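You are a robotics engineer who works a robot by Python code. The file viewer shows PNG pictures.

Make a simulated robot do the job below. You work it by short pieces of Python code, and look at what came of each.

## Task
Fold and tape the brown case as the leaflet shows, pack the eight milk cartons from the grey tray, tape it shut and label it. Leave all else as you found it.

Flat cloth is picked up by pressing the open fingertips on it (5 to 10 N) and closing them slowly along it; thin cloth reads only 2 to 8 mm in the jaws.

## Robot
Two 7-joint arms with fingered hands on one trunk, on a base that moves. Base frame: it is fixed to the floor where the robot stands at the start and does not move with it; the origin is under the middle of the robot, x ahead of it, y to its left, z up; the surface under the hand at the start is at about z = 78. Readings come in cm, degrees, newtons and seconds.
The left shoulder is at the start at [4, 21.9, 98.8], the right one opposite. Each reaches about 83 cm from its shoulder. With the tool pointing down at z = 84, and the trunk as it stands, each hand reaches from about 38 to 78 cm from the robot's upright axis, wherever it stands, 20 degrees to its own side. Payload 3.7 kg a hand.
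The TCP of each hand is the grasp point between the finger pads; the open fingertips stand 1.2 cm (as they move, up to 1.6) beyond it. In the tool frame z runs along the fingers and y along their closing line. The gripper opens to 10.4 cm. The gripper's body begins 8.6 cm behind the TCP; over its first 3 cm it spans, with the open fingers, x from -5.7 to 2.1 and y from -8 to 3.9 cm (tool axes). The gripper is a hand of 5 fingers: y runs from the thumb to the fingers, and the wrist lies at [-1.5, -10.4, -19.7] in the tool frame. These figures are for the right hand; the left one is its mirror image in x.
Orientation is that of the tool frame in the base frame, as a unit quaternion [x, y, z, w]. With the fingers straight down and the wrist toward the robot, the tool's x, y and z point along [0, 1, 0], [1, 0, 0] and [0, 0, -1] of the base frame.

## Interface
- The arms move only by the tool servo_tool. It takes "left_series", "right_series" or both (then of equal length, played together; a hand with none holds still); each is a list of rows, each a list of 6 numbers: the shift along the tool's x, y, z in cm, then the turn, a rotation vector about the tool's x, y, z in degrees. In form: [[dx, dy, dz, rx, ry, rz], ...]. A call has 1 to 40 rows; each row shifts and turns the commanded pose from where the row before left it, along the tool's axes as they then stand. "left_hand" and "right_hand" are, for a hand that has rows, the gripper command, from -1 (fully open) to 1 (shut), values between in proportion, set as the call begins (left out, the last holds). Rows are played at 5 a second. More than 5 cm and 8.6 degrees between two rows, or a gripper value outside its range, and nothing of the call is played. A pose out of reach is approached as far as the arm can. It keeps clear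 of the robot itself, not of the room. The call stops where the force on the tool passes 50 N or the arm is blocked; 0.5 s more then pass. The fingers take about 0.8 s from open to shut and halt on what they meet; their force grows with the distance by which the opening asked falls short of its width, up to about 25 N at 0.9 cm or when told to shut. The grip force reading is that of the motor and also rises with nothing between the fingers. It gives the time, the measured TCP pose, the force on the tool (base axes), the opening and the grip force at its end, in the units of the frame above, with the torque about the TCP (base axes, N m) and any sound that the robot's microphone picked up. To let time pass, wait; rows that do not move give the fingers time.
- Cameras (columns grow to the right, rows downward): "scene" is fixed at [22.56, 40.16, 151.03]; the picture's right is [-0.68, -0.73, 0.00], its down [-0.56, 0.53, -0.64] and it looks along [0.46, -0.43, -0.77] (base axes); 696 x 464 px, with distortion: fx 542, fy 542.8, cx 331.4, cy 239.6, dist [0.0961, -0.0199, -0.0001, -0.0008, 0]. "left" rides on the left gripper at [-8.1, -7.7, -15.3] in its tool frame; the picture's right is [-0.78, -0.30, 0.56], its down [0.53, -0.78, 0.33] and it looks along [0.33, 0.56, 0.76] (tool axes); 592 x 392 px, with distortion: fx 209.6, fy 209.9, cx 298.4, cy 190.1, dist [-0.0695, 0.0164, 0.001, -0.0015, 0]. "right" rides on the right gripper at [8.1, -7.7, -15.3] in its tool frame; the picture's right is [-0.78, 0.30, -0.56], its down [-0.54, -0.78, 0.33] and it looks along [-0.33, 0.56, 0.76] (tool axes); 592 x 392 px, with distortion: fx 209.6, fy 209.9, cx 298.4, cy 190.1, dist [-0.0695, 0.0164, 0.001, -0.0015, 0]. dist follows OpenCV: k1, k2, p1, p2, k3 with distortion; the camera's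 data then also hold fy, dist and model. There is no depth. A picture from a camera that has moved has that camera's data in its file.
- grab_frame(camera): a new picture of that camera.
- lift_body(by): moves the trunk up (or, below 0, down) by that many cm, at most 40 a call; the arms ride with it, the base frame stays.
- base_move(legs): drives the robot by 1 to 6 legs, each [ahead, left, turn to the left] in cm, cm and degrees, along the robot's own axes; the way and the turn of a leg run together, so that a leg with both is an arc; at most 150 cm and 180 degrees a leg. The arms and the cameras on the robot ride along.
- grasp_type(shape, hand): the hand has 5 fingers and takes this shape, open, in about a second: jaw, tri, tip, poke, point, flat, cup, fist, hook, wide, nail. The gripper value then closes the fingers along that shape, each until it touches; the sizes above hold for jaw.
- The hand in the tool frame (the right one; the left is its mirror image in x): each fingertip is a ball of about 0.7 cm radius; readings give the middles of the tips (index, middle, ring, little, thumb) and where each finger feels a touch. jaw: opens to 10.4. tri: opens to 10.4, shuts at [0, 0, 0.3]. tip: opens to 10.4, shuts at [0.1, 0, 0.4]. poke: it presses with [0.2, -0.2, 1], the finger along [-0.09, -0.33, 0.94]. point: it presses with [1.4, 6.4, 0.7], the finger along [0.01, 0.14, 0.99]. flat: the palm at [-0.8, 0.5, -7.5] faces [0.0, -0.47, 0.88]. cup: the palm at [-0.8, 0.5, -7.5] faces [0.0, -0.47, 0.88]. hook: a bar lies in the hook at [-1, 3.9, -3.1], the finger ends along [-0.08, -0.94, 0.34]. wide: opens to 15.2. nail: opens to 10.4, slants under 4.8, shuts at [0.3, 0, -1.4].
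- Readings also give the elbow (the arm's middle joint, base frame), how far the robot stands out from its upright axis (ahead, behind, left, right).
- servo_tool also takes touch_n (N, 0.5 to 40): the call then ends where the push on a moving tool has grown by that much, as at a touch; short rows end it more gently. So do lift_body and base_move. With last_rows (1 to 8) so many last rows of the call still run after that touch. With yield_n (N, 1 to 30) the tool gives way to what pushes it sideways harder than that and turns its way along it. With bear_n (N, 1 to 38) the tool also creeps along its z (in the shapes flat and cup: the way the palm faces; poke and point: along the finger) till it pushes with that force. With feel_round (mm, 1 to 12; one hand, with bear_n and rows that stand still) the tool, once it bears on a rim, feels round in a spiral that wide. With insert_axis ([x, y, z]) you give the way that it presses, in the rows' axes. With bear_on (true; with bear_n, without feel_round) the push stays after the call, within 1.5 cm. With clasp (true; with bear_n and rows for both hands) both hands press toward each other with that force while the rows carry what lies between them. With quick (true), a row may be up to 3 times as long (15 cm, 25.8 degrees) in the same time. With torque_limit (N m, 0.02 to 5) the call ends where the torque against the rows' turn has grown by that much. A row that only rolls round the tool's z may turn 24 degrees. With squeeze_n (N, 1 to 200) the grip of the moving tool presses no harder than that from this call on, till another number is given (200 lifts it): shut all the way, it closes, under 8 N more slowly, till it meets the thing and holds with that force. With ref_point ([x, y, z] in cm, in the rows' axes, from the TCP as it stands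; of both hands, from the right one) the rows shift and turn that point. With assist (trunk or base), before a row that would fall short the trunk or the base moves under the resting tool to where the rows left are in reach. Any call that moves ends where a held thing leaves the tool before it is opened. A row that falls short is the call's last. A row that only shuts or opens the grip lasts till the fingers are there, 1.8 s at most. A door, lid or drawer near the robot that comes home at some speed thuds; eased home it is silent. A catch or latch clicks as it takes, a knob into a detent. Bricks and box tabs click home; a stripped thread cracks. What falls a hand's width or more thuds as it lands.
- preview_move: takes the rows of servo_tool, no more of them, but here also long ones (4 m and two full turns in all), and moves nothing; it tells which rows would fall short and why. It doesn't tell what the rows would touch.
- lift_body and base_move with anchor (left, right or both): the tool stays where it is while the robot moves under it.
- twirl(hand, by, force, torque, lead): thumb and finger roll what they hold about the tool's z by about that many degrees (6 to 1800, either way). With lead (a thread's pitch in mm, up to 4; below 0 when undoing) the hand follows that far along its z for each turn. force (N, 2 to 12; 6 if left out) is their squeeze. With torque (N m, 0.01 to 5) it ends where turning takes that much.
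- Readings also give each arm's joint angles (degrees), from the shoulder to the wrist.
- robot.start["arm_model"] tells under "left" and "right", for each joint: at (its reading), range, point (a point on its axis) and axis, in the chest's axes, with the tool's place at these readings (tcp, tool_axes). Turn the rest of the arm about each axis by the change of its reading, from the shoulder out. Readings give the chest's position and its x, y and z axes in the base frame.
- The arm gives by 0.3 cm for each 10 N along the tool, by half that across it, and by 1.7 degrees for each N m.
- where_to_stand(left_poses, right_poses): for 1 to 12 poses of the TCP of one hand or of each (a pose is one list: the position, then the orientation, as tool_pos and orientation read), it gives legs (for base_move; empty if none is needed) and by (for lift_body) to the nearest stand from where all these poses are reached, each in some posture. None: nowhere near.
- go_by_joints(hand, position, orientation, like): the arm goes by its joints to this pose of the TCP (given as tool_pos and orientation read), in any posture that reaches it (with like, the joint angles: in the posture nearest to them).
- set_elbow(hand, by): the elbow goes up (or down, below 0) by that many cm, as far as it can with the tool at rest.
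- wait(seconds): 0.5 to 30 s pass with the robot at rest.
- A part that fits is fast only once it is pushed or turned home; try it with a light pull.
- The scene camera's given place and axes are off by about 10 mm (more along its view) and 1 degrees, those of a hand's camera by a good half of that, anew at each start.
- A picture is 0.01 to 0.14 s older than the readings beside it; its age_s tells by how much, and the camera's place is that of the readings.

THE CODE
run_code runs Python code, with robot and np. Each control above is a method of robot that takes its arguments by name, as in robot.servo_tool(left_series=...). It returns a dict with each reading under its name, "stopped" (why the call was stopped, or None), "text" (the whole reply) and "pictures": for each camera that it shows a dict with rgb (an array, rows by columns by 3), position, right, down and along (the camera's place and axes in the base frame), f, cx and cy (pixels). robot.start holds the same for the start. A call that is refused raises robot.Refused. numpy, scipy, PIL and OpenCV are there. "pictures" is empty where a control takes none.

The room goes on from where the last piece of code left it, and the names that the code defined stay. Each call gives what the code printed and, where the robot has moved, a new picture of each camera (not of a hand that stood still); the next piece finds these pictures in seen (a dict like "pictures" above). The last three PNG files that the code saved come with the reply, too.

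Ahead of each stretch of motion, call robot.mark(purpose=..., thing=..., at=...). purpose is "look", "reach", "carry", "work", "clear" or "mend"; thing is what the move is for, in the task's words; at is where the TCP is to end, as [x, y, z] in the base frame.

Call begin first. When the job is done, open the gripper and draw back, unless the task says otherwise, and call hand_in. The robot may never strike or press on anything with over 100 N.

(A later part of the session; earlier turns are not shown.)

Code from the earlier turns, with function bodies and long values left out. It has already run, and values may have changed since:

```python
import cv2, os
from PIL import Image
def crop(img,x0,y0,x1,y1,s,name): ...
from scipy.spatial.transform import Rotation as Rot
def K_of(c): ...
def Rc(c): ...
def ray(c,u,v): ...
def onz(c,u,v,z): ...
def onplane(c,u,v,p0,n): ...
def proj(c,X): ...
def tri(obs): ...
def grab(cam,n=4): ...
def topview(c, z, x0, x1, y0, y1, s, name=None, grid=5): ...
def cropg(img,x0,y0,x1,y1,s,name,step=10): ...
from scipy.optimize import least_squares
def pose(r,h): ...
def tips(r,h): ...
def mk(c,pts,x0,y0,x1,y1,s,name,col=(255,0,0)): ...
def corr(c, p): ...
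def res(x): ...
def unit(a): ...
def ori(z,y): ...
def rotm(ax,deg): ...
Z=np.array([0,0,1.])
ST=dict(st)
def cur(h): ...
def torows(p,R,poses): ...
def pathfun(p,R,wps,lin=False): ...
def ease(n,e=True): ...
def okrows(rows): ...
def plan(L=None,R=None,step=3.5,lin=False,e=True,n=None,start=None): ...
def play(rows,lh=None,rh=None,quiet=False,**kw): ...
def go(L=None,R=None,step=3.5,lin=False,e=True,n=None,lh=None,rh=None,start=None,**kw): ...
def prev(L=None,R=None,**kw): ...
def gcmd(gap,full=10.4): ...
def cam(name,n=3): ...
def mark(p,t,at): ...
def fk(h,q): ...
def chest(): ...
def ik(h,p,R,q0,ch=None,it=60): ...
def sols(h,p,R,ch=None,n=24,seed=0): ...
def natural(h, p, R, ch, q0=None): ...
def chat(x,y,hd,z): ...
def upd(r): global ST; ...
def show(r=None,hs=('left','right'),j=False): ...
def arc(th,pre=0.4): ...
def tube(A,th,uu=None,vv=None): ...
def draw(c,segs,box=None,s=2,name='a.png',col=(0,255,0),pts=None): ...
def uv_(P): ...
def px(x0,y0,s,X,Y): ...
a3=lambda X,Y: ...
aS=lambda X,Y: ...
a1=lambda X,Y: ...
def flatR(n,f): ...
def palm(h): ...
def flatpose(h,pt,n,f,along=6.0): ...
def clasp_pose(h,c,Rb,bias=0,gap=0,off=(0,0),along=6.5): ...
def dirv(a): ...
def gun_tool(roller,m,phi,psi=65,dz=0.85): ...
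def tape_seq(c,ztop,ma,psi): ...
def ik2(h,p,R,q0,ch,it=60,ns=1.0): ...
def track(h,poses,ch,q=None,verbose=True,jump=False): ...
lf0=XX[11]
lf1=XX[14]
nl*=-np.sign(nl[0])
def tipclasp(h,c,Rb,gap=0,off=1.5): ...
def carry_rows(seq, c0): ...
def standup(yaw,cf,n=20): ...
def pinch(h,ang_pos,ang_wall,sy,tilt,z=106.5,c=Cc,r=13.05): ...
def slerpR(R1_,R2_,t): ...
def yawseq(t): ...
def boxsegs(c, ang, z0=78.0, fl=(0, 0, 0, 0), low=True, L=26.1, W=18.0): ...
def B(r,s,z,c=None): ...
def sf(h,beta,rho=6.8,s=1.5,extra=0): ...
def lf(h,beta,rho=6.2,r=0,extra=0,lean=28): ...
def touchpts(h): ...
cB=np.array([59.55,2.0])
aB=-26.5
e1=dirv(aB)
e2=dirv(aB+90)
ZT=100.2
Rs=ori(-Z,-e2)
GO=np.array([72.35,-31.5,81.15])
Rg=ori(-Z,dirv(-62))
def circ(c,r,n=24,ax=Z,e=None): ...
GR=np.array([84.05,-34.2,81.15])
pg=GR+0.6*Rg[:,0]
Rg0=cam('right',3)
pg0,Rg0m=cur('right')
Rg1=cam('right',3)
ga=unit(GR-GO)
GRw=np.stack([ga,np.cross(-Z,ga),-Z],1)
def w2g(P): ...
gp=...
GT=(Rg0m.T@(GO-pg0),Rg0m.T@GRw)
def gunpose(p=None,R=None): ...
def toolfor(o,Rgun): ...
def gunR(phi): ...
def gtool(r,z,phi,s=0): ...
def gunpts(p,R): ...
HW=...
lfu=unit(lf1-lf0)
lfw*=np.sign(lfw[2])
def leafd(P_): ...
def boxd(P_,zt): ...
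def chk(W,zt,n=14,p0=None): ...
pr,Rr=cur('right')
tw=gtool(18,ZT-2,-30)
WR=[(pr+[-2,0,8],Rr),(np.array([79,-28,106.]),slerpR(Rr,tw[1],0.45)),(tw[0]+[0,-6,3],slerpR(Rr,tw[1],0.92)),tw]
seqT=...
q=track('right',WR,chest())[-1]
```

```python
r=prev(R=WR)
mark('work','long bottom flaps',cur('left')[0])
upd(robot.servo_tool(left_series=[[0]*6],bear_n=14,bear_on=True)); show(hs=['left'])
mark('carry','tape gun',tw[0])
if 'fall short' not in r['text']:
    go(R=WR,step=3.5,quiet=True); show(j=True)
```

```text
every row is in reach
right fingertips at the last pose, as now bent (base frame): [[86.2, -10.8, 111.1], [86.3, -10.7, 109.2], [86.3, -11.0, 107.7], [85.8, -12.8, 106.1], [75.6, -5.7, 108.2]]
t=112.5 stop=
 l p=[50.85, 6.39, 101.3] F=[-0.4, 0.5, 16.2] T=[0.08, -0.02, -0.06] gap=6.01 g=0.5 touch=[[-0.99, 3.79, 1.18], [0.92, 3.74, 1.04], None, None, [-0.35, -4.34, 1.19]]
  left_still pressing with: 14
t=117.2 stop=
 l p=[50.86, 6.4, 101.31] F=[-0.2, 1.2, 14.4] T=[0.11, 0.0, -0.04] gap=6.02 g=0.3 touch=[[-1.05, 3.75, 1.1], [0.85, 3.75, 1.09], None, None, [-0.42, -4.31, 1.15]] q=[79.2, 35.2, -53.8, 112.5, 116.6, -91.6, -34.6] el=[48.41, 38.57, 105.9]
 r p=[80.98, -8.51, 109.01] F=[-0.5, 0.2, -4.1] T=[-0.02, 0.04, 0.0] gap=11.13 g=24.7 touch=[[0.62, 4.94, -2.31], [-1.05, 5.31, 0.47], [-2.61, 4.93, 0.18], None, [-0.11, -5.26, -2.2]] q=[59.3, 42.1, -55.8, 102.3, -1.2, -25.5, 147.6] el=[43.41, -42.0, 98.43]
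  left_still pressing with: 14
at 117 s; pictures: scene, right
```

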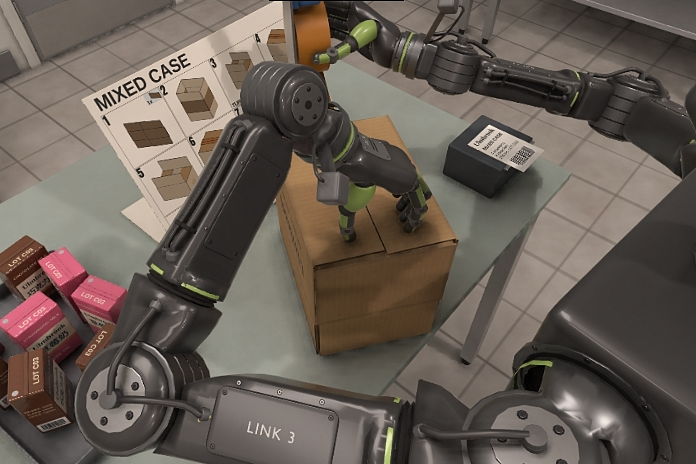

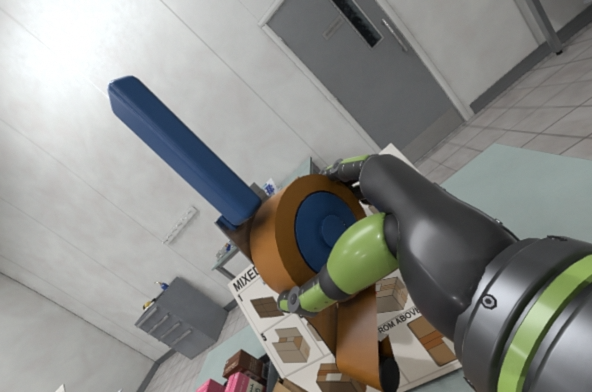

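```python
mark('carry','tape gun',tw[0])
upd(robot.base_move(legs=[[-11.5,2.5,0]],anchor='both')); show(j=True); print(ST['robot x, y, heading'],ST['chest position'])
Rg2=cam('right',4); S12=cam('scene',3); L12=cam('left',3)
def gunsegs(o,Rn):
    f=lambda P:o+Rn@np.array(P,float); s=[]
    for cx,r,zs in((12.0,5.25,(-2.48,2.4)),(0,1.2,(-2.48,2.6))):
        for zz in zs: s+=circ(f([cx,0,zz]),r,20,Rn[:,2])
    s+=circ(f([12,0,-2.48]),3.55,20,Rn[:,2])
    d=unit(gp['hend']-gp['hstart']); n=np.array([-d[1],d[0],0]); hs=gp['hstart']*[1,1,0]; he=gp['hend']*[1,1,0]
    for zz in(-1.7,1.7):
        c_=[hs+n+[0,0,zz],he+n+[0,0,zz],he-n+[0,0,zz],hs-n+[0,0,zz]]; s+=[(f(c_[i]),f(c_[(i+1)%4])) for i in range(4)]
    s.append((f([2.0,1.4,-2.45]),f([2.0,1.4,2.45])))
    return s
a=draw(Rg0,gunsegs(GO,GRw),(80,60,440,392),2,None); b=draw(Rg2,gunsegs(*gunpose()),(80,60,440,392),2,None)
Image.fromarray(np.hstack([a,b])).save('a.png')
draw(S12,gunsegs(*gunpose())+boxsegs(cB,aB,fl=(90,None,90,None)),(240,0,480,370),3,'b.png');
```

```text
t=120.4 stop=
 l p=[50.83, 6.42, 101.33] F=[0.4, -0.5, 11.8] T=[0.07, -0.05, -0.04] gap=6.04 g=0.5 touch=[[-1.07, 3.89, 1.08], [0.82, 3.6, 1.19], None, None, [-0.43, -4.29, 1.14]] q=[83.0, 22.8, -56.7, 82.7, 110.5, -98.0, -50.9] el=[40.25, 35.07, 107.32]
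 r p=[80.98, -8.3, 109.09] F=[-0.2, -1.3, -4.5] T=[-0.01, 0.01, -0.03] gap=10.89 g=25.3 touch=[[0.69, 5.06, -2.22], [-1.09, 5.43, 0.43], [-2.62, 5.01, 0.21], None, [0.11, -5.16, -2.13]] q=[71.4, 31.7, -63.0, 68.1, 7.1, -5.1, 142.3] el=[36.66, -34.92, 101.98]
  left_still pressing with: 14
[6.07, 2.87, -0.0] [6.62, 2.44, 109.89]
at 120 s; pictures: scene, a.png, b.png
```

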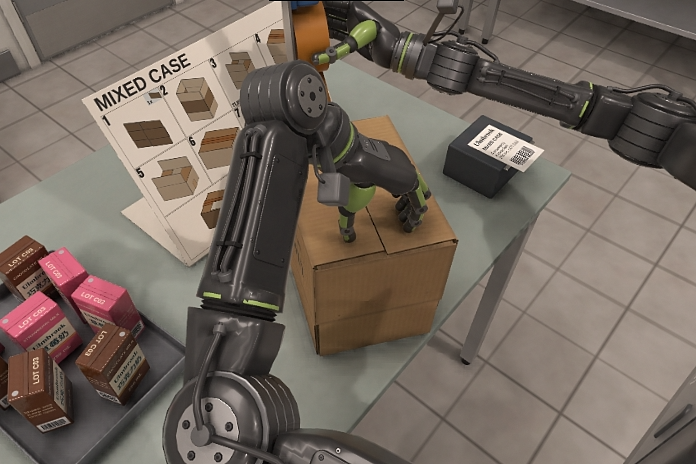

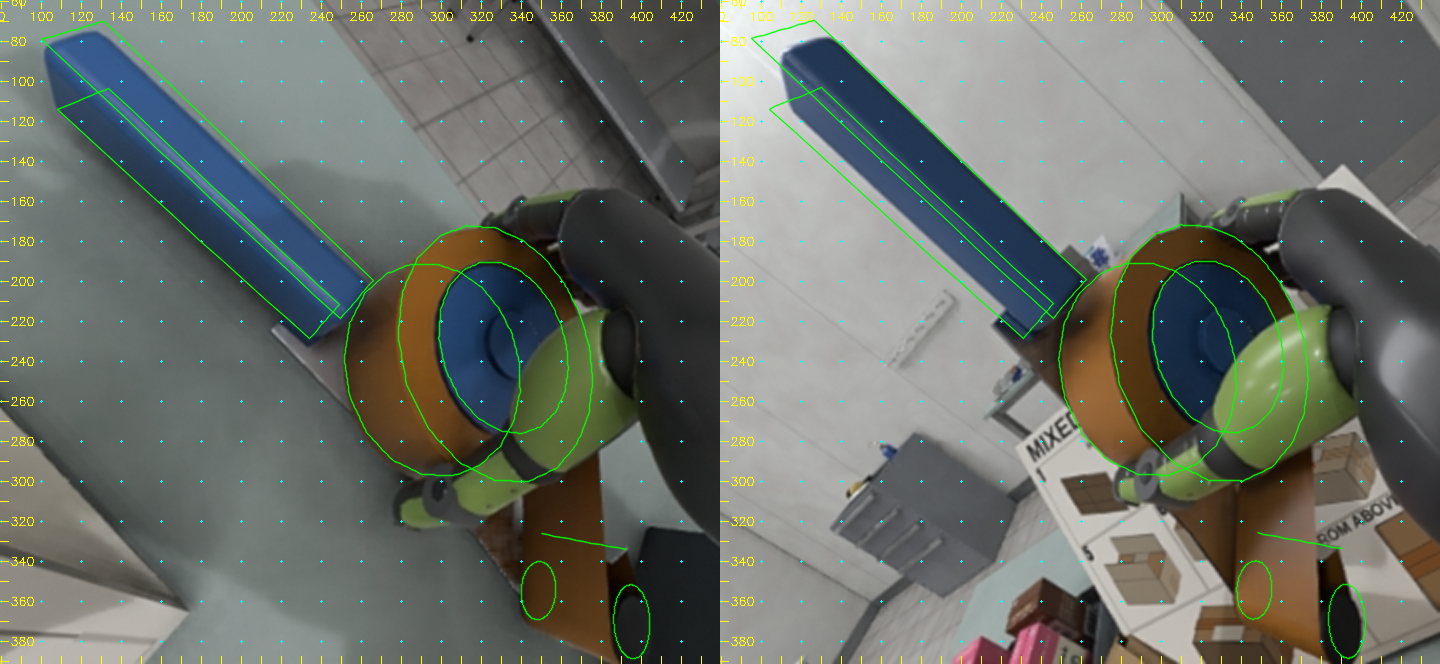

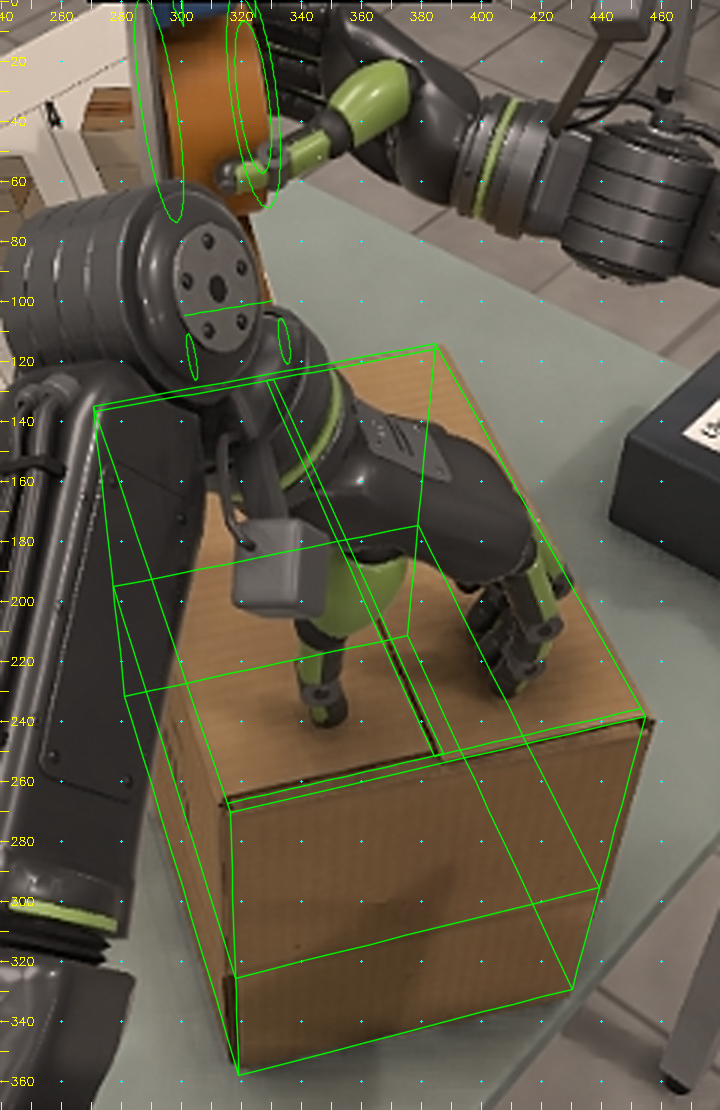

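```python
a=cropg(Rg0['rgb'],90,65,290,245,3.5,None); b=cropg(Rg2['rgb'],90,65,290,245,3.5,None); Image.fromarray(np.hstack([a,b])).save('a.png')
g=lambda im:np.clip((im/255.)**0.6*255,0,255).astype(np.uint8)
a=cropg(g(Rg0['rgb']),325,295,420,392,7,None); b=cropg(g(Rg2['rgb']),325,295,420,392,7,None); Image.fromarray(np.hstack([a,b])).save('b.png')
```

```text
at 120 s; pictures: a.png, b.png
```

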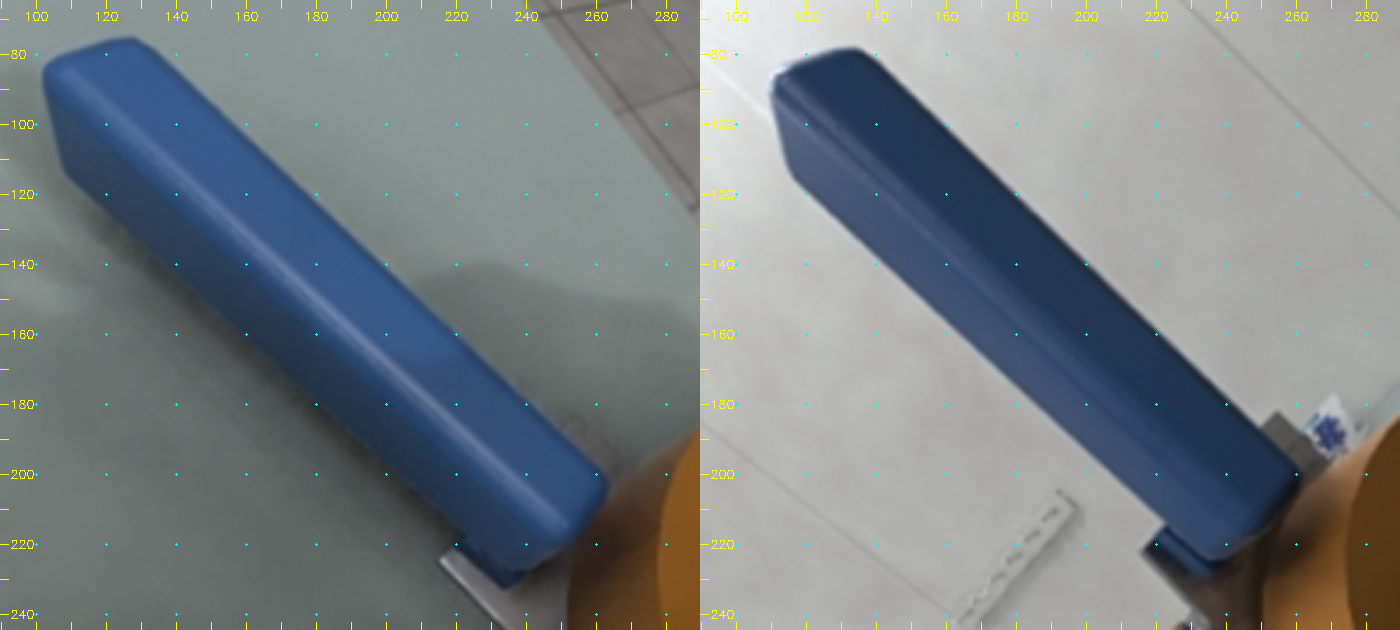

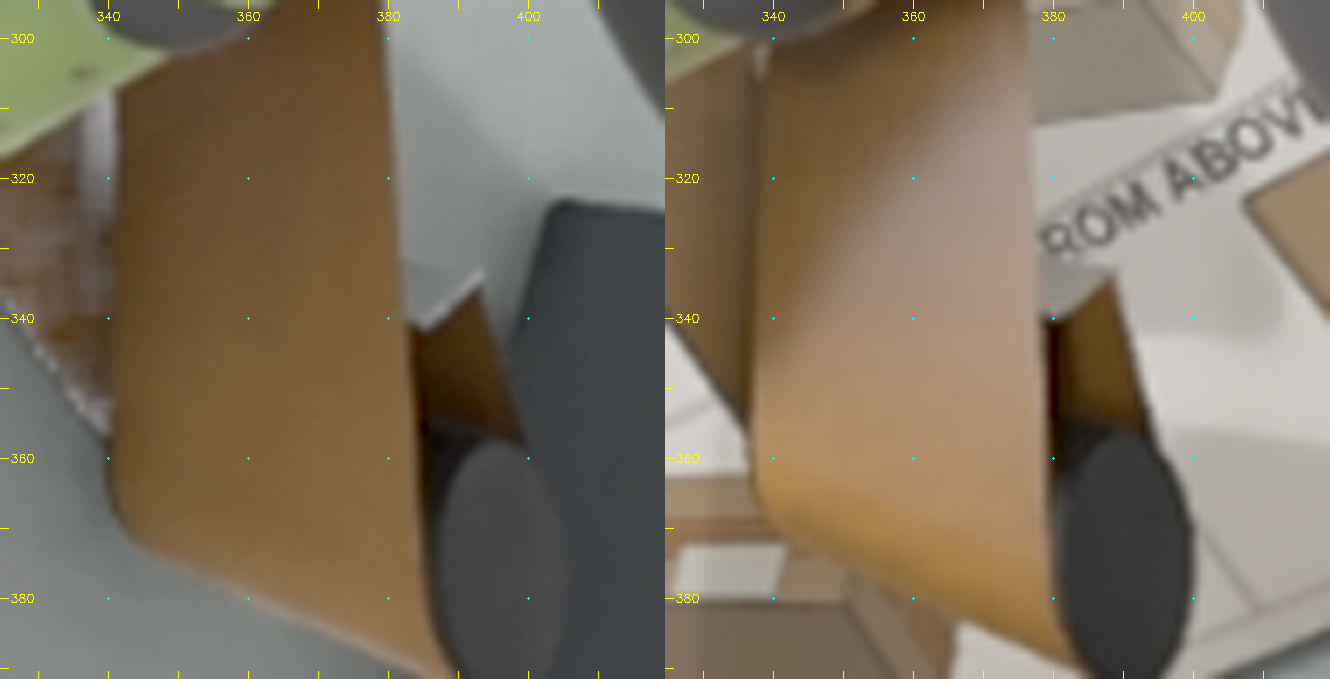

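```python
prs=[((102,84),82.6),((126,75),82.8),((108,113),79.6),((263,203),82.7),((215.5,224.5),78.3),((253.5,182),78.3),((393.3,333.5),83.6),((396,375.5),83.63),((341,365),78.7)]
Pw=np.array([onz(Rg0,*a,z) for a,z in prs]); print(Pw.round(2))
GO2=Pw[7].copy(); GO2[2]=81.15
hubc=onz(Rg0,331,232,83.65); print(GO2,hubc)
ga=unit(GR-GO2); GRw=np.stack([ga,np.cross(-Z,ga),-Z],1); GO=GO2
Pg=(Pw-GO)@GRw; print(Pg.round(2))
GT0=(Rg0m.T@(GO-pg0),Rg0m.T@GRw)
def fitgun(c,obs):
    p,R=cur('right'); idx=list(obs)
    def f(x):
        o=GT0[0]+x[:3]; Rn=Rot.from_rotvec(np.radians(x[3:])).as_matrix()@GT0[1]
        P_=p+(o+Pg[idx]@Rn.T)@R.T
        ctr=o+Rn@gp['roll']-(GT0[0]+GT0[1]@gp['roll'])
        return np.r_[(proj(c,P_)-np.array([obs[i] for i in idx])).ravel(),ctr/0.4,x[3:]/10]
    s=least_squares(f,np.zeros(6)); print('fit',s.x.round(2),np.abs(s.fun).max().round(1))
    return (GT0[0]+s.x[:3],Rot.from_rotvec(np.radians(s.x[3:])).as_matrix()@GT0[1])
GT=fitgun(Rg2,dict(enumerate([(110,87),(133,78),(115,115),(260.5,202),(216.5,222),(254.5,182),(388.7,332.5),(390.7,374.8),(337.5,365)])))
def ginfo():
    o,Rn=gunpose(); d=o-B(0,0,ZT); F=np.array(ST['right_wrist_force'])+[0,0,4.6]
    Fl=np.array(ST['left_wrist_force'])
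    print('roller r,s,z=%.2f %.2f %.2f'%(d@e1,d@e2,d[2]),'phi %.1f'%np.degrees(np.arctan2(-Rn[:,0]@e1,Rn[2,0])),'axis err %.1f %.1f'%(np.degrees(Rn[:,2]@e1),np.degrees(Rn[2,2])),'F r,s,z=%.1f %.1f %.1f'%(F@e1,F@e2,F[2]),'Te2 %.2f'%(np.array(ST['right_torque'])@e2),'| L F %.1f %.1f %.1f'%(Fl@e1,Fl@e2,Fl[2]),(ST['stopped'] or '')[:60],[ST[k] for k in ST if 'sound' in k or 'hear' in k])
ginfo()
```

```text
[[100.72 -25.73  82.6 ]
 [101.05 -27.2   82.8 ]
 [100.84 -25.72  79.6 ]
 [ 89.17 -30.57  82.7 ]
 [ 89.91 -28.24  78.3 ]
 [ 91.53 -33.6   78.3 ]
 [ 73.97 -33.39  83.6 ]
 [ 72.12 -31.21  83.63]
 [ 72.75 -30.14  78.7 ]]
[ 72.11537161 -31.21265335  81.15      ] [ 84.1919965  -33.75946998  83.65      ]
[[ 26.42 -12.26  -1.45]
 [ 27.09 -10.92  -1.65]
 [ 26.53 -12.3    1.55]
 [ 16.39  -4.76  -1.55]
 [ 16.54  -7.2    2.85]
 [ 19.41  -2.39   2.85]
 [  2.33   1.67  -2.45]
 [  0.     0.    -2.48]
 [  0.35  -1.19   2.45]]
fit [-0.   -0.03  0.2  -0.15 -0.78  1.42] 0.9
roller r,s,z=17.50 0.40 -2.22 phi -32.6 axis err 0.8 -0.7 F r,s,z=0.4 -1.3 0.1 Te2 0.00 | L F 0.6 -0.3 11.8  []
at 120 s; pictures: none, as the robot has not moved
```

```python
W_=[gtool(15.6,ZT-5,-30)]
r=prev(R=W_+[gtool(14.2,ZT-5,-30),gtool(14.2,ZT,-25),gtool(13,ZT+1.2,-20),gtool(4,ZT+1.2,-5)])
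mark('work','tape on the bottom seam',gtool(14.3,ZT-5,-30)[0])
go(R=W_,step=1.5,quiet=True); ginfo()
go(R=[gtool(13.2,ZT-5,-30)],step=0.25,e=False,touch_n=5,quiet=True); ginfo(); show()
```

```text
every row is in reach
right fingertips at the last pose, as now bent (base frame): [[67.3, -1.9, 118.3], [68.3, -2.1, 116.8], [68.9, -2.5, 115.4], [69.0, -5.0, 114.3], [59.2, 2.1, 110.4]]
roller r,s,z=15.64 0.05 -5.15 phi -30.0 axis err 0.1 0.0 F r,s,z=0.4 0.2 0.4 Te2 -0.02 | L F 1.3 0.4 14.3  []
roller r,s,z=14.14 -0.18 -5.07 phi -28.9 axis err 0.4 -0.0 F r,s,z=2.3 -0.1 0.7 Te2 -0.43 | L F -0.4 0.2 13.7 stopped in row 10 (right hand): the force on the tool change ['rip']
t=124.0 stop=stopped in row 10 (right hand): the force on the tool changed by as much as was asked; the commanded pose now 
 l p=[50.83, 6.38, 101.33] F=[-0.3, 0.4, 13.7] T=[0.1, 0.02, -0.04] gap=6.05 g=1.0 touch=[[-1.06, 3.89, 1.03], [0.77, 3.71, 1.06], None, None, [-0.39, -4.32, 1.17]]
 r p=[77.04, -7.07, 106.61] F=[2.0, -1.1, -3.9] T=[-0.25, -0.36, -0.02] gap=10.82 g=24.4 touch=[[0.75, 5.04, -2.22], [-1.13, 5.53, 0.49], [-2.64, 5.09, -2.32], None, [-0.24, -5.22, -2.09]]
  left_still pressing with: 14
  heard: rip
at 124 s; pictures: scene, right
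```

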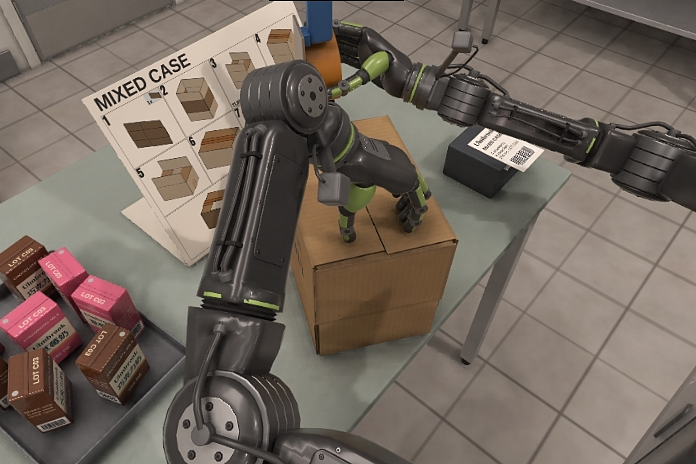

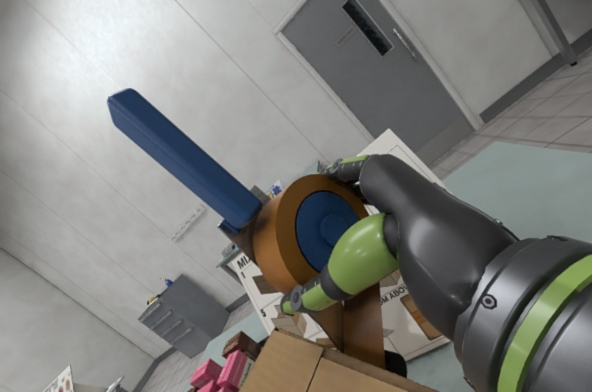

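```python
def handle_contour(c):
    im=c['rgb'].astype(int); m=((im[...,2]-im[...,0]>22)&(im[...,2]-im[...,1]>10)).astype(np.uint8); m[:,275:]=0; m[260:]=0; m[:30]=0
    m=cv2.morphologyEx(m,cv2.MORPH_OPEN,np.ones((5,5),np.uint8)); m=cv2.morphologyEx(m,cv2.MORPH_CLOSE,np.ones((5,5),np.uint8))
    n,lab,stt,_=cv2.connectedComponentsWithStats(m); k=lab[155,185] or 1+np.argmax(stt[1:,4])
    cs,_=cv2.findContours((lab==k).astype(np.uint8),cv2.RETR_EXTERNAL,cv2.CHAIN_APPROX_NONE); P_=max(cs,key=len)[:,0].astype(float)
    return P_[(P_[:,0]+P_[:,1])<420]
def hcorners(hp):
    d=np.array([np.cos(hp[0]),np.sin(hp[0]),0]); n=np.array([-d[1],d[0],0]); out=[]
    for l,k in((17,0),(hp[2]-0.3,0),(hp[2],0.3)):
        for a,b in((1,.75),(.65,1)):
            for sa in(-1,1):
                for sb in(-1,1): out.append(d*l+n*(hp[1]+sa*(a*hp[3]-k))+[0,0,sb*(b*1.7-k)])
    return np.array(out)
def sdist(c,P3,C_):
    hull=cv2.convexHull(proj(c,P3).astype(np.float32)); return np.array([cv2.pointPolygonTest(hull,(float(a),float(b)),True) for a,b in C_])
C0=handle_contour(Rg0)[::3]
s=least_squares(lambda hp:np.r_[sdist(Rg0,GO+hcorners(hp)@GRw.T,C0),(hp[0]+0.51)*50],[-0.51,2.8,29.2,1.0],diff_step=1e-3,loss='soft_l1'); HPAR=s.x; print(HPAR,np.abs(s.fun).mean())
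HC=hcorners(HPAR); ROLL=np.array([np.linalg.norm(GR-GO),0,0])
def autogun(c=None,base=None):
    global GT
    c=c or cam('right',2); C_=handle_contour(c)[::3]; p,R=cur('right'); b=base or GTb
    ctr=b[0]+b[1]@ROLL
    def mkp(x):
        Rn=b[1]@Rot.from_rotvec(np.radians(x[:3])).as_matrix(); return ctr+x[3:]-Rn@ROLL,Rn
    def f(x):
        x=x-1; o,Rn=mkp(x); return np.r_[sdist(c,p+(o+HC@Rn.T)@R.T,C_)*0.4,x[:3]/[2,3,10],x[3:]/0.1]
    s=least_squares(f,np.ones(6),diff_step=2e-2,loss='soft_l1'); GT=mkp(s.x-1); print('give',(s.x-1).round(2),np.abs(s.fun).mean().round(2))
GTb=GT
autogun(); ginfo()
```

```text
[-0.51422973  3.22529041 29.26540969  1.0352182 ] 0.2582134664607572
give [-2.78 -0.11 -1.53  0.01  0.1  -0.02] 0.15
roller r,s,z=14.53 -0.23 -5.19 phi -27.4 axis err 2.8 -1.4 F r,s,z=2.3 -0.1 0.7 Te2 -0.43 | L F -0.4 0.2 13.7 stopped in row 10 (right hand): the force on the tool change ['rip']
at 124 s; pictures: none, as the robot has not moved
```

```python
def grel(steps,**kw):
    # steps: list of (dr,ds,dz,dphi[,dyaw,droll]) for the roller, relative
    p,R=cur('right'); o,_=gunpose(); poses=[]
    for s_ in steps:
        s_=list(s_)+[0]*(6-len(s_)); d=s_[0]*e1+s_[1]*e2+s_[2]*Z; Q=rotm(Z,s_[4])@rotm(e1,s_[5])@rotm(e2,-s_[3])
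        p=o+d+Q@(p-o); R=Q@R; o=o+d; poses.append((p,R))
    return play({'right_series':torows(*cur('right'),poses)},quiet=True,**kw)
print(rotm(e2,-10)@Z@e1)
grel([(-0.25,0,0.1,0,0.7),(-0.15,0,0.5,0,0.7),(0,0,0.7,0,0.5),(0,0,0.7,0)]); autogun(); ginfo()
grel([(0,0,0.6,0)]*4); autogun(); ginfo(); show(hs=['right'])
```

```text
-0.17364817766693036
give [-4.35  0.15 -2.34  0.02  0.08 -0.02] 0.18
roller r,s,z=14.44 -0.07 -3.47 phi -26.3 axis err 2.6 -2.0 F r,s,z=5.3 0.1 0.2 Te2 -0.68 | L F -3.0 -0.8 14.8  ['rip']
give [-4.35 -1.14 -2.11 -0.    0.03  0.  ] 0.14
roller r,s,z=14.36 -0.43 -0.94 phi -26.5 axis err 2.0 -3.2 F r,s,z=6.4 -0.7 0.5 Te2 -0.73 | L F -3.8 -0.3 14.2  []
t=126.5 stop=
 r p=[76.87, -6.77, 110.97] F=[5.4, -3.5, -4.1] T=[-0.43, -0.6, -0.04] gap=9.88 g=25.5 touch=[[0.55, 5.14, -2.21], [-1.07, 5.42, 0.42], [-2.76, 5.19, 0.05], None, [-0.14, -5.07, -2.12]]
  left_still pressing with: 14
at 126 s; pictures: scene, right
```

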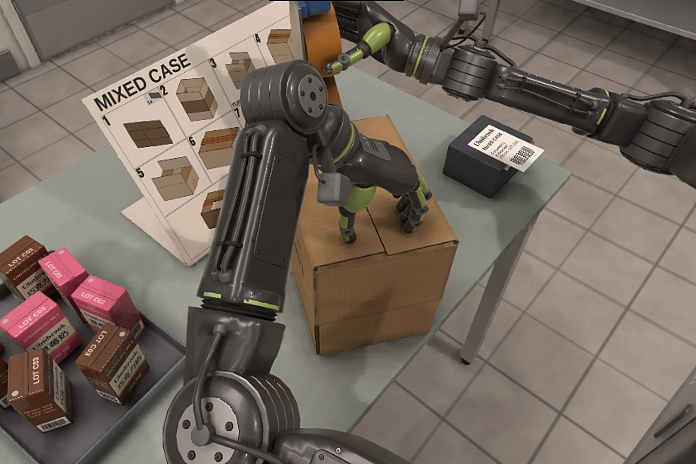

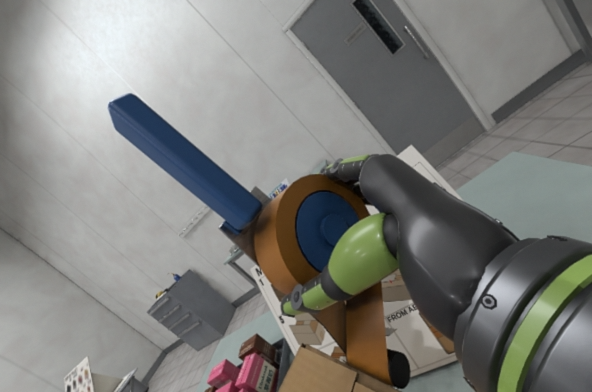

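```python
grel([(0,0.1,0.6,0.5),(-0.05,0.1,0.55,1),(-0.15,0.1,0.45,1,-0.5),(-0.35,0,0.3,1.5,-0.7),(-0.6,0,0.1,2,-0.7),(-0.6,0,0,2)]); autogun(); ginfo(); show(hs=['right'])
```

```text
give [-2.98  3.84  0.67  0.06 -0.03  0.02] 0.17
roller r,s,z=11.61 1.06 1.55 phi -22.5 axis err 4.2 2.1 F r,s,z=0.9 0.3 1.3 Te2 0.01 | L F -0.0 -0.2 15.4  ['rip']
t=128.2 stop=
 r p=[73.85, -4.93, 113.7] F=[0.9, -0.1, -3.3] T=[-0.02, 0.02, 0.0] gap=9.83 g=25.0 touch=[[0.6, 5.13, -2.23], [-1.12, 5.44, 0.5], [-2.71, 4.99, 0.13], None, [0.41, -5.21, -2.08]]
  left_still pressing with: 14
  heard: rip
at 128 s; pictures: scene, right
```

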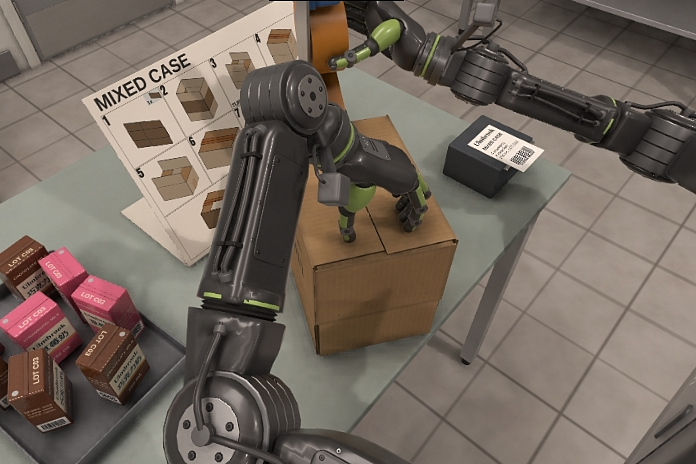

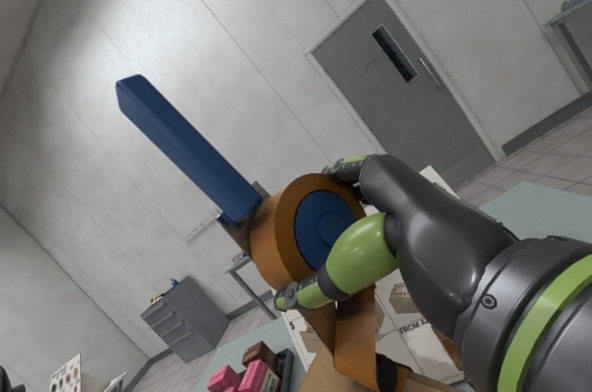

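```python
R13=cam('right',3); S13=cam('scene',3); L13=cam('left',3)
c=dict(R13); c['rgb']=g(R13['rgb'])
draw(c,gunsegs(*gunpose())+[(B(13.2,0,ZT),B(-13,0,ZT))],(260,240,460,392),6,'a.png')
draw(S13,[(B(13.2,0,ZT),B(-13,0,ZT))],(280,0,420,160),6,'b.png')
Image.fromarray(cv2.resize(L13['rgb'],None,fx=2,fy=2)).save('c.png')
```

```text
at 128 s; pictures: a.png, b.png, c.png
```

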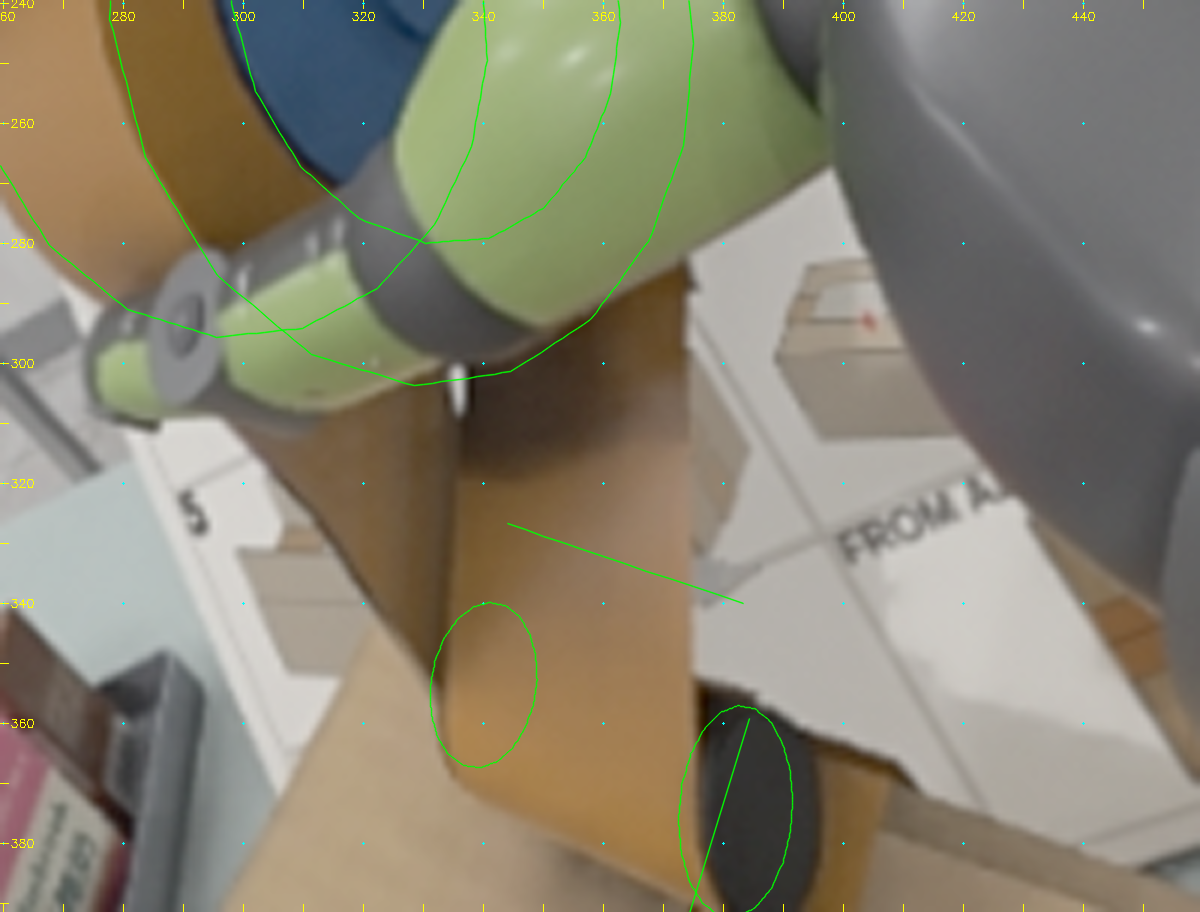

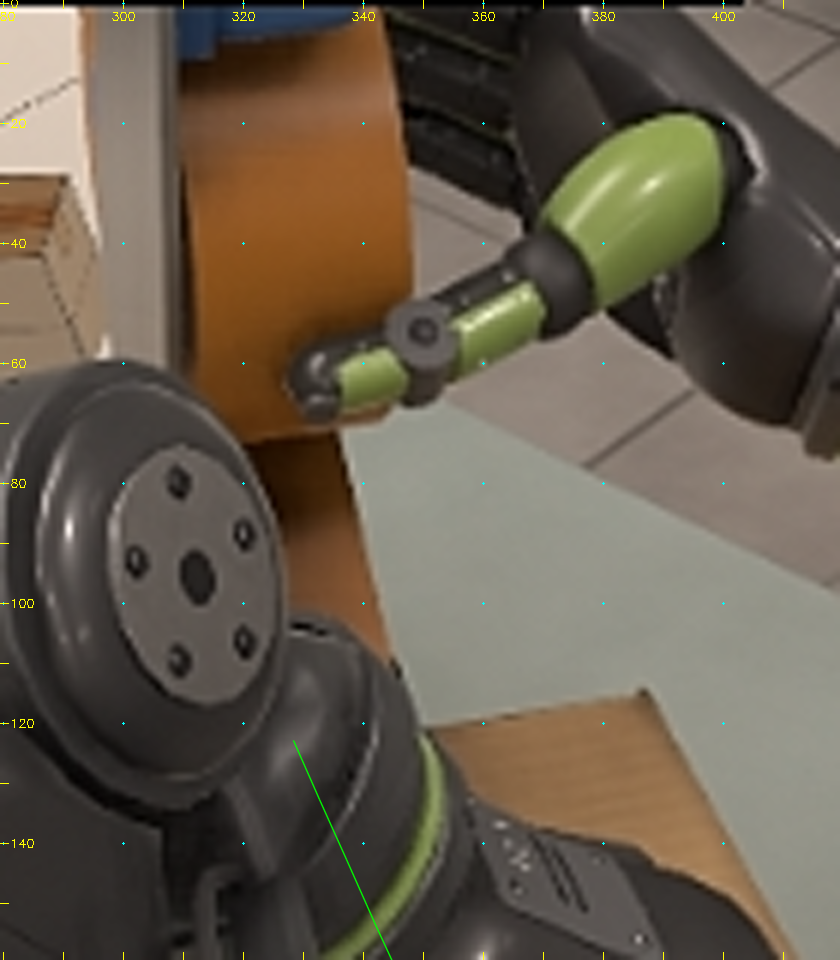

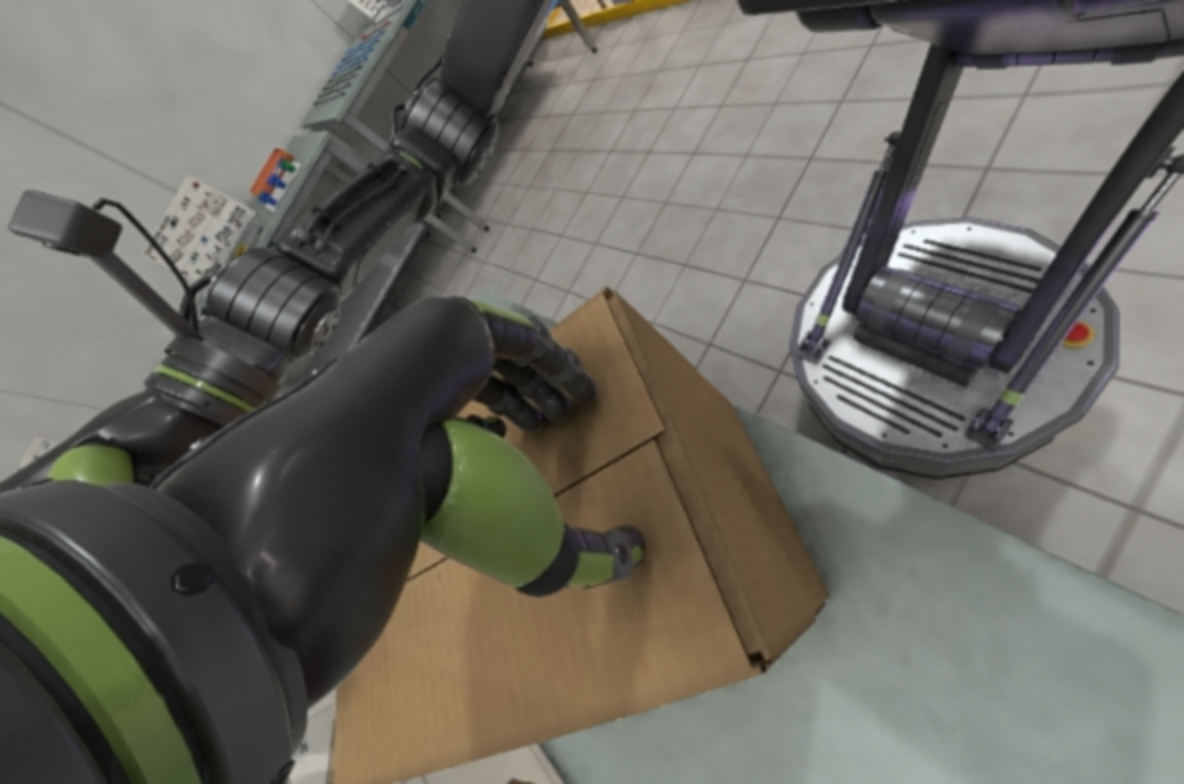

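```python
print([( round((onz(R13,a,b,ZT)-B(0,0,0))@e1,2),round((onz(R13,a,b,ZT)-B(0,0,0))@e2,2)) for a,b in((407,371),(400.5,391),(321,346),(459,389))])
grel([(-0.2,-0.1,-0.25,0),(-0.5,-0.15,-0.15,1),(-0.8,-0.15,0,2,0.5)]); autogun(); ginfo()
```

```text
[(np.float64(12.83), np.float64(-2.37)), (np.float64(11.29), np.float64(-2.21)), (np.float64(12.51), np.float64(8.94)), (np.float64(12.78), np.float64(-6.26))]
give [-2.61  2.64  0.31  0.04  0.03 -0.01] 0.15
roller r,s,z=10.29 0.20 1.06 phi -19.3 axis err 3.0 1.5 F r,s,z=0.3 0.8 1.9 Te2 -0.01 | L F -0.1 0.4 14.0  []
at 129 s; pictures: scene, right
```

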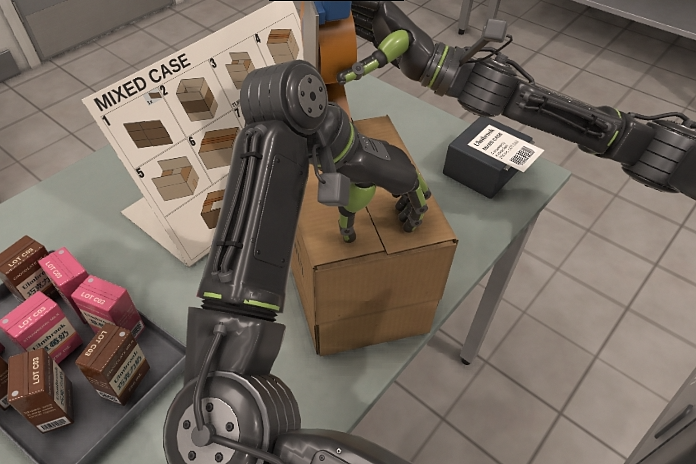

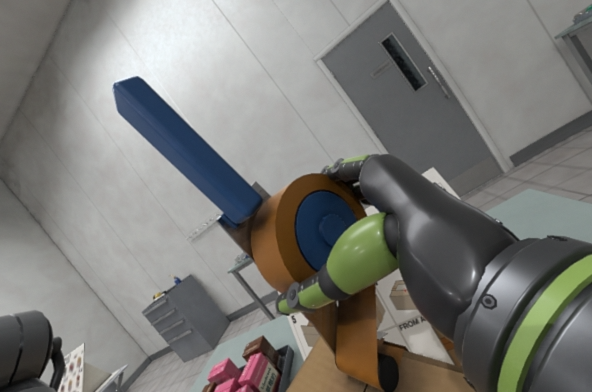

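```python
grel([(-0.2,0,-0.25,1),(-0.6,0,-0.1,2),(-1,0,0,3),(-1,0,0,3)]); autogun(); ginfo()
```

```text
give [-2.95  2.13 -0.06  0.06 -0.04  0.02] 0.16
roller r,s,z=7.49 0.11 0.93 phi -9.8 axis err 2.7 1.5 F r,s,z=1.3 0.5 6.8 Te2 0.01 | L F 1.7 0.5 13.7  ['rip']
at 130 s; pictures: scene, right
```

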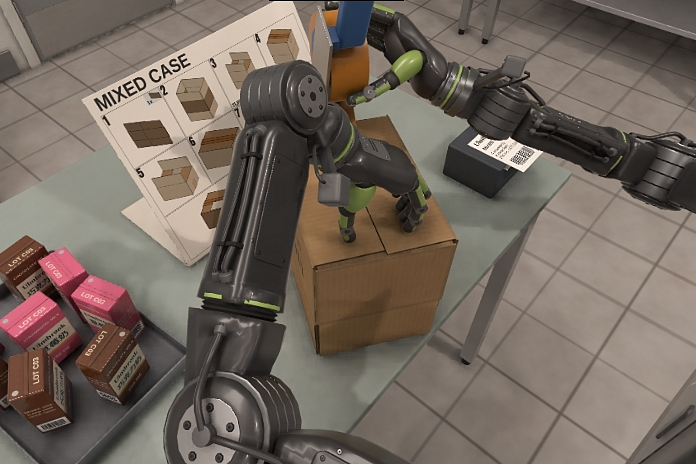

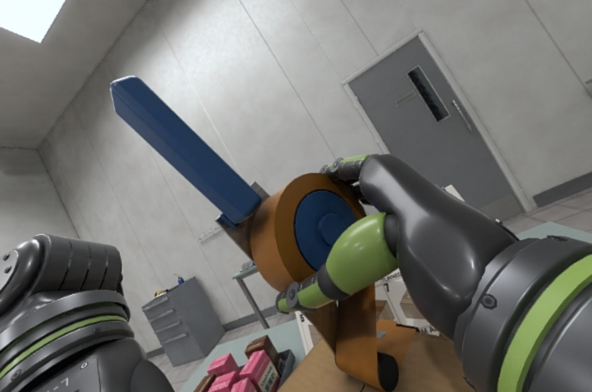

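```python
grel([(-0.8,0,-0.08,0),(-0.9,0,-0.04,0)]); autogun(); ginfo()
Rside=rotm(e1,-12)@ori(-Z,dirv(aB-78)); pside=B(-7,6.5,ZT+0.75)-Rside@np.array([1.1,3.55,0.4])
pl,Rl=cur('left')
WL=[(pl+1.5*Z+0.5*e2,Rl),(pside+2.6*Z-2.0*e2,slerpR(Rl,Rside,0.8)),(pside+0.5*Z,Rside)]
r=prev(L=WL)
mark('work','brown case',pside)
if 'fall short' not in r['text']:
    go(L=WL,step=2.5,quiet=True); ginfo()
    upd(robot.servo_tool(left_series=[[0]*6]*2,bear_n=13,bear_on=True)); show(j=True); ginfo(); print(touchpts('left'))
```

```text
give [-2.73  4.42 -0.26  0.08  0.04 -0.02] 0.21
roller r,s,z=5.83 0.69 1.07 phi -9.5 axis err 2.9 3.9 F r,s,z=0.3 0.0 9.3 Te2 -0.04 | L F 0.9 -0.0 15.0  ['rip']
every row is in reach
left fingertips at the last pose, as now bent (base frame): [[54.5, 11.3, 100.8], [56.2, 10.9, 100.8], [57.8, 10.4, 101.0], [59.2, 10.4, 102.0], [56.9, 18.3, 99.4]]
roller r,s,z=5.71 0.81 0.92 phi -9.7 axis err 2.8 3.7 F r,s,z=0.9 -0.5 8.8 Te2 0.03 | L F -0.4 -0.6 2.3  []
t=133.8 stop=
 l p=[55.98, 14.92, 100.57] F=[1.4, 0.5, 10.1] T=[-0.42, -0.07, 0.07] gap=6.19 g=0.1 touch=[None, [1.49, 3.74, 1.12], None, None, None] q=[77.0, 31.4, -49.3, 70.6, 114.7, -98.3, -58.5] el=[38.24, 39.88, 105.12]
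 r p=[65.89, -1.34, 113.68] F=[0.0, -1.0, 4.4] T=[-0.14, 0.1, -0.03] gap=9.92 g=24.6 touch=[[0.86, 5.12, -2.22], [-0.94, 5.49, 0.49], [-2.46, 5.1, 0.19], None, [0.13, -5.06, -2.16]] q=[52.6, 34.4, -45.5, 105.7, -13.1, -20.2, 131.0] el=[32.65, -36.17, 94.63]
  left_mean force: [1.46, 0.89, 8.52]
  left_still pressing with: 13
  right_mean force: [0.51, -0.54, 4.21]
roller r,s,z=5.69 0.80 0.92 phi -9.7 axis err 2.9 3.7 F r,s,z=0.4 -0.9 9.0 Te2 0.03 | L F 1.0 1.1 10.1  []
[None, array([ 56.43,  10.78, 100.23]), None, None, None]
at 134 s; pictures: scene, right, left
```

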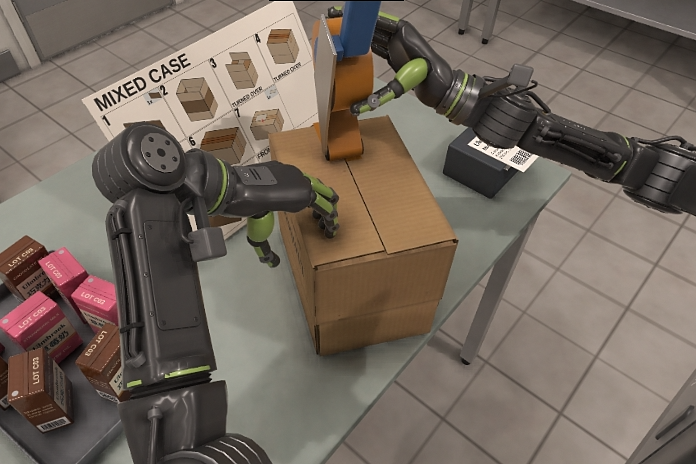

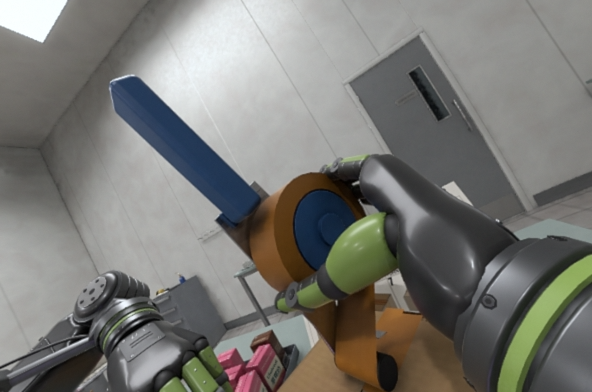

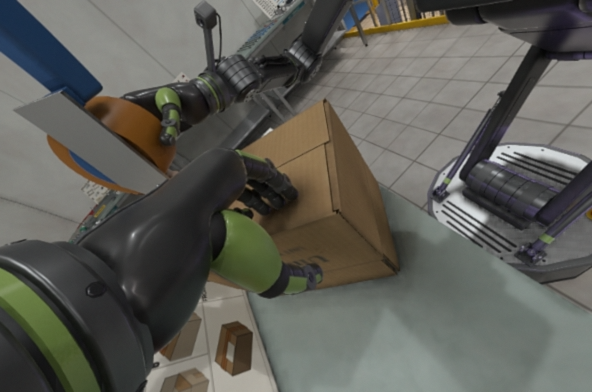

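```python
rows=None
def gprev(steps):
    p,R=cur('right'); o,_=gunpose(); poses=[]
    for s_ in steps:
        d=s_[0]*e1+s_[1]*e2+s_[2]*Z; Q=rotm(e2,-s_[3]); p=o+d+Q@(p-o); R=Q@R; o=o+d; poses.append((p,R))
    print(robot.preview_move(right_series=torows(*cur('right'),poses))['text'].split('right fingertips')[0])
gprev([(-2,0,0,3)]*10+[(0,0,-2,2)]*3+[(0,0,0,-8)]*5)
mark('work','tape on the bottom seam',gtool(-12,ZT+1,18)[0])
grel([(-0.7,0,0,1)]+[(-1.3,0,0,2)]*7); ginfo()
if 3<ST['right_wrist_force'][2]+4.6<13:
    grel([(-1.3,0,0,2)]*5+[(-0.7,0,0,1)]); autogun(); ginfo(); show(j=True)
```

```text
every row is in reach

roller r,s,z=-4.10 0.82 1.04 phi 5.8 axis err 1.6 4.7 F r,s,z=0.4 -0.1 8.2 Te2 -0.29 | L F -1.1 0.9 13.1  ['rip, rip']
give [-6.4   3.49 -0.14  0.22 -0.03 -0.  ] 0.63
roller r,s,z=-11.22 0.51 1.10 phi 17.0 axis err 4.8 4.8 F r,s,z=0.1 0.0 7.9 Te2 -0.42 | L F -0.6 -0.2 13.4  ['rip']
t=137.6 stop=
 l p=[55.92, 14.87, 100.58] F=[-0.6, 0.1, 13.4] T=[-0.52, -0.06, -0.06] gap=6.22 g=0.1 touch=[None, [1.59, 3.72, 1.17], None, None, None] q=[76.8, 31.3, -49.1, 70.5, 114.9, -98.2, -58.7] el=[37.82, 39.44, 104.88]
 r p=[45.66, 8.62, 113.18] F=[0.1, 0.0, 3.3] T=[-0.24, -0.35, 0.02] gap=9.89 g=25.0 touch=[[0.7, 5.25, -2.02], [-0.96, 5.48, 0.52], [-2.51, 5.12, 0.08], None, [-0.03, -5.05, -2.05]] q=[39.0, 26.8, -54.6, 135.2, -39.6, -34.0, 111.8] el=[29.36, -32.27, 88.12]
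  left_still pressing with: 13
  heard: rip
at 138 s; pictures: scene, right
```

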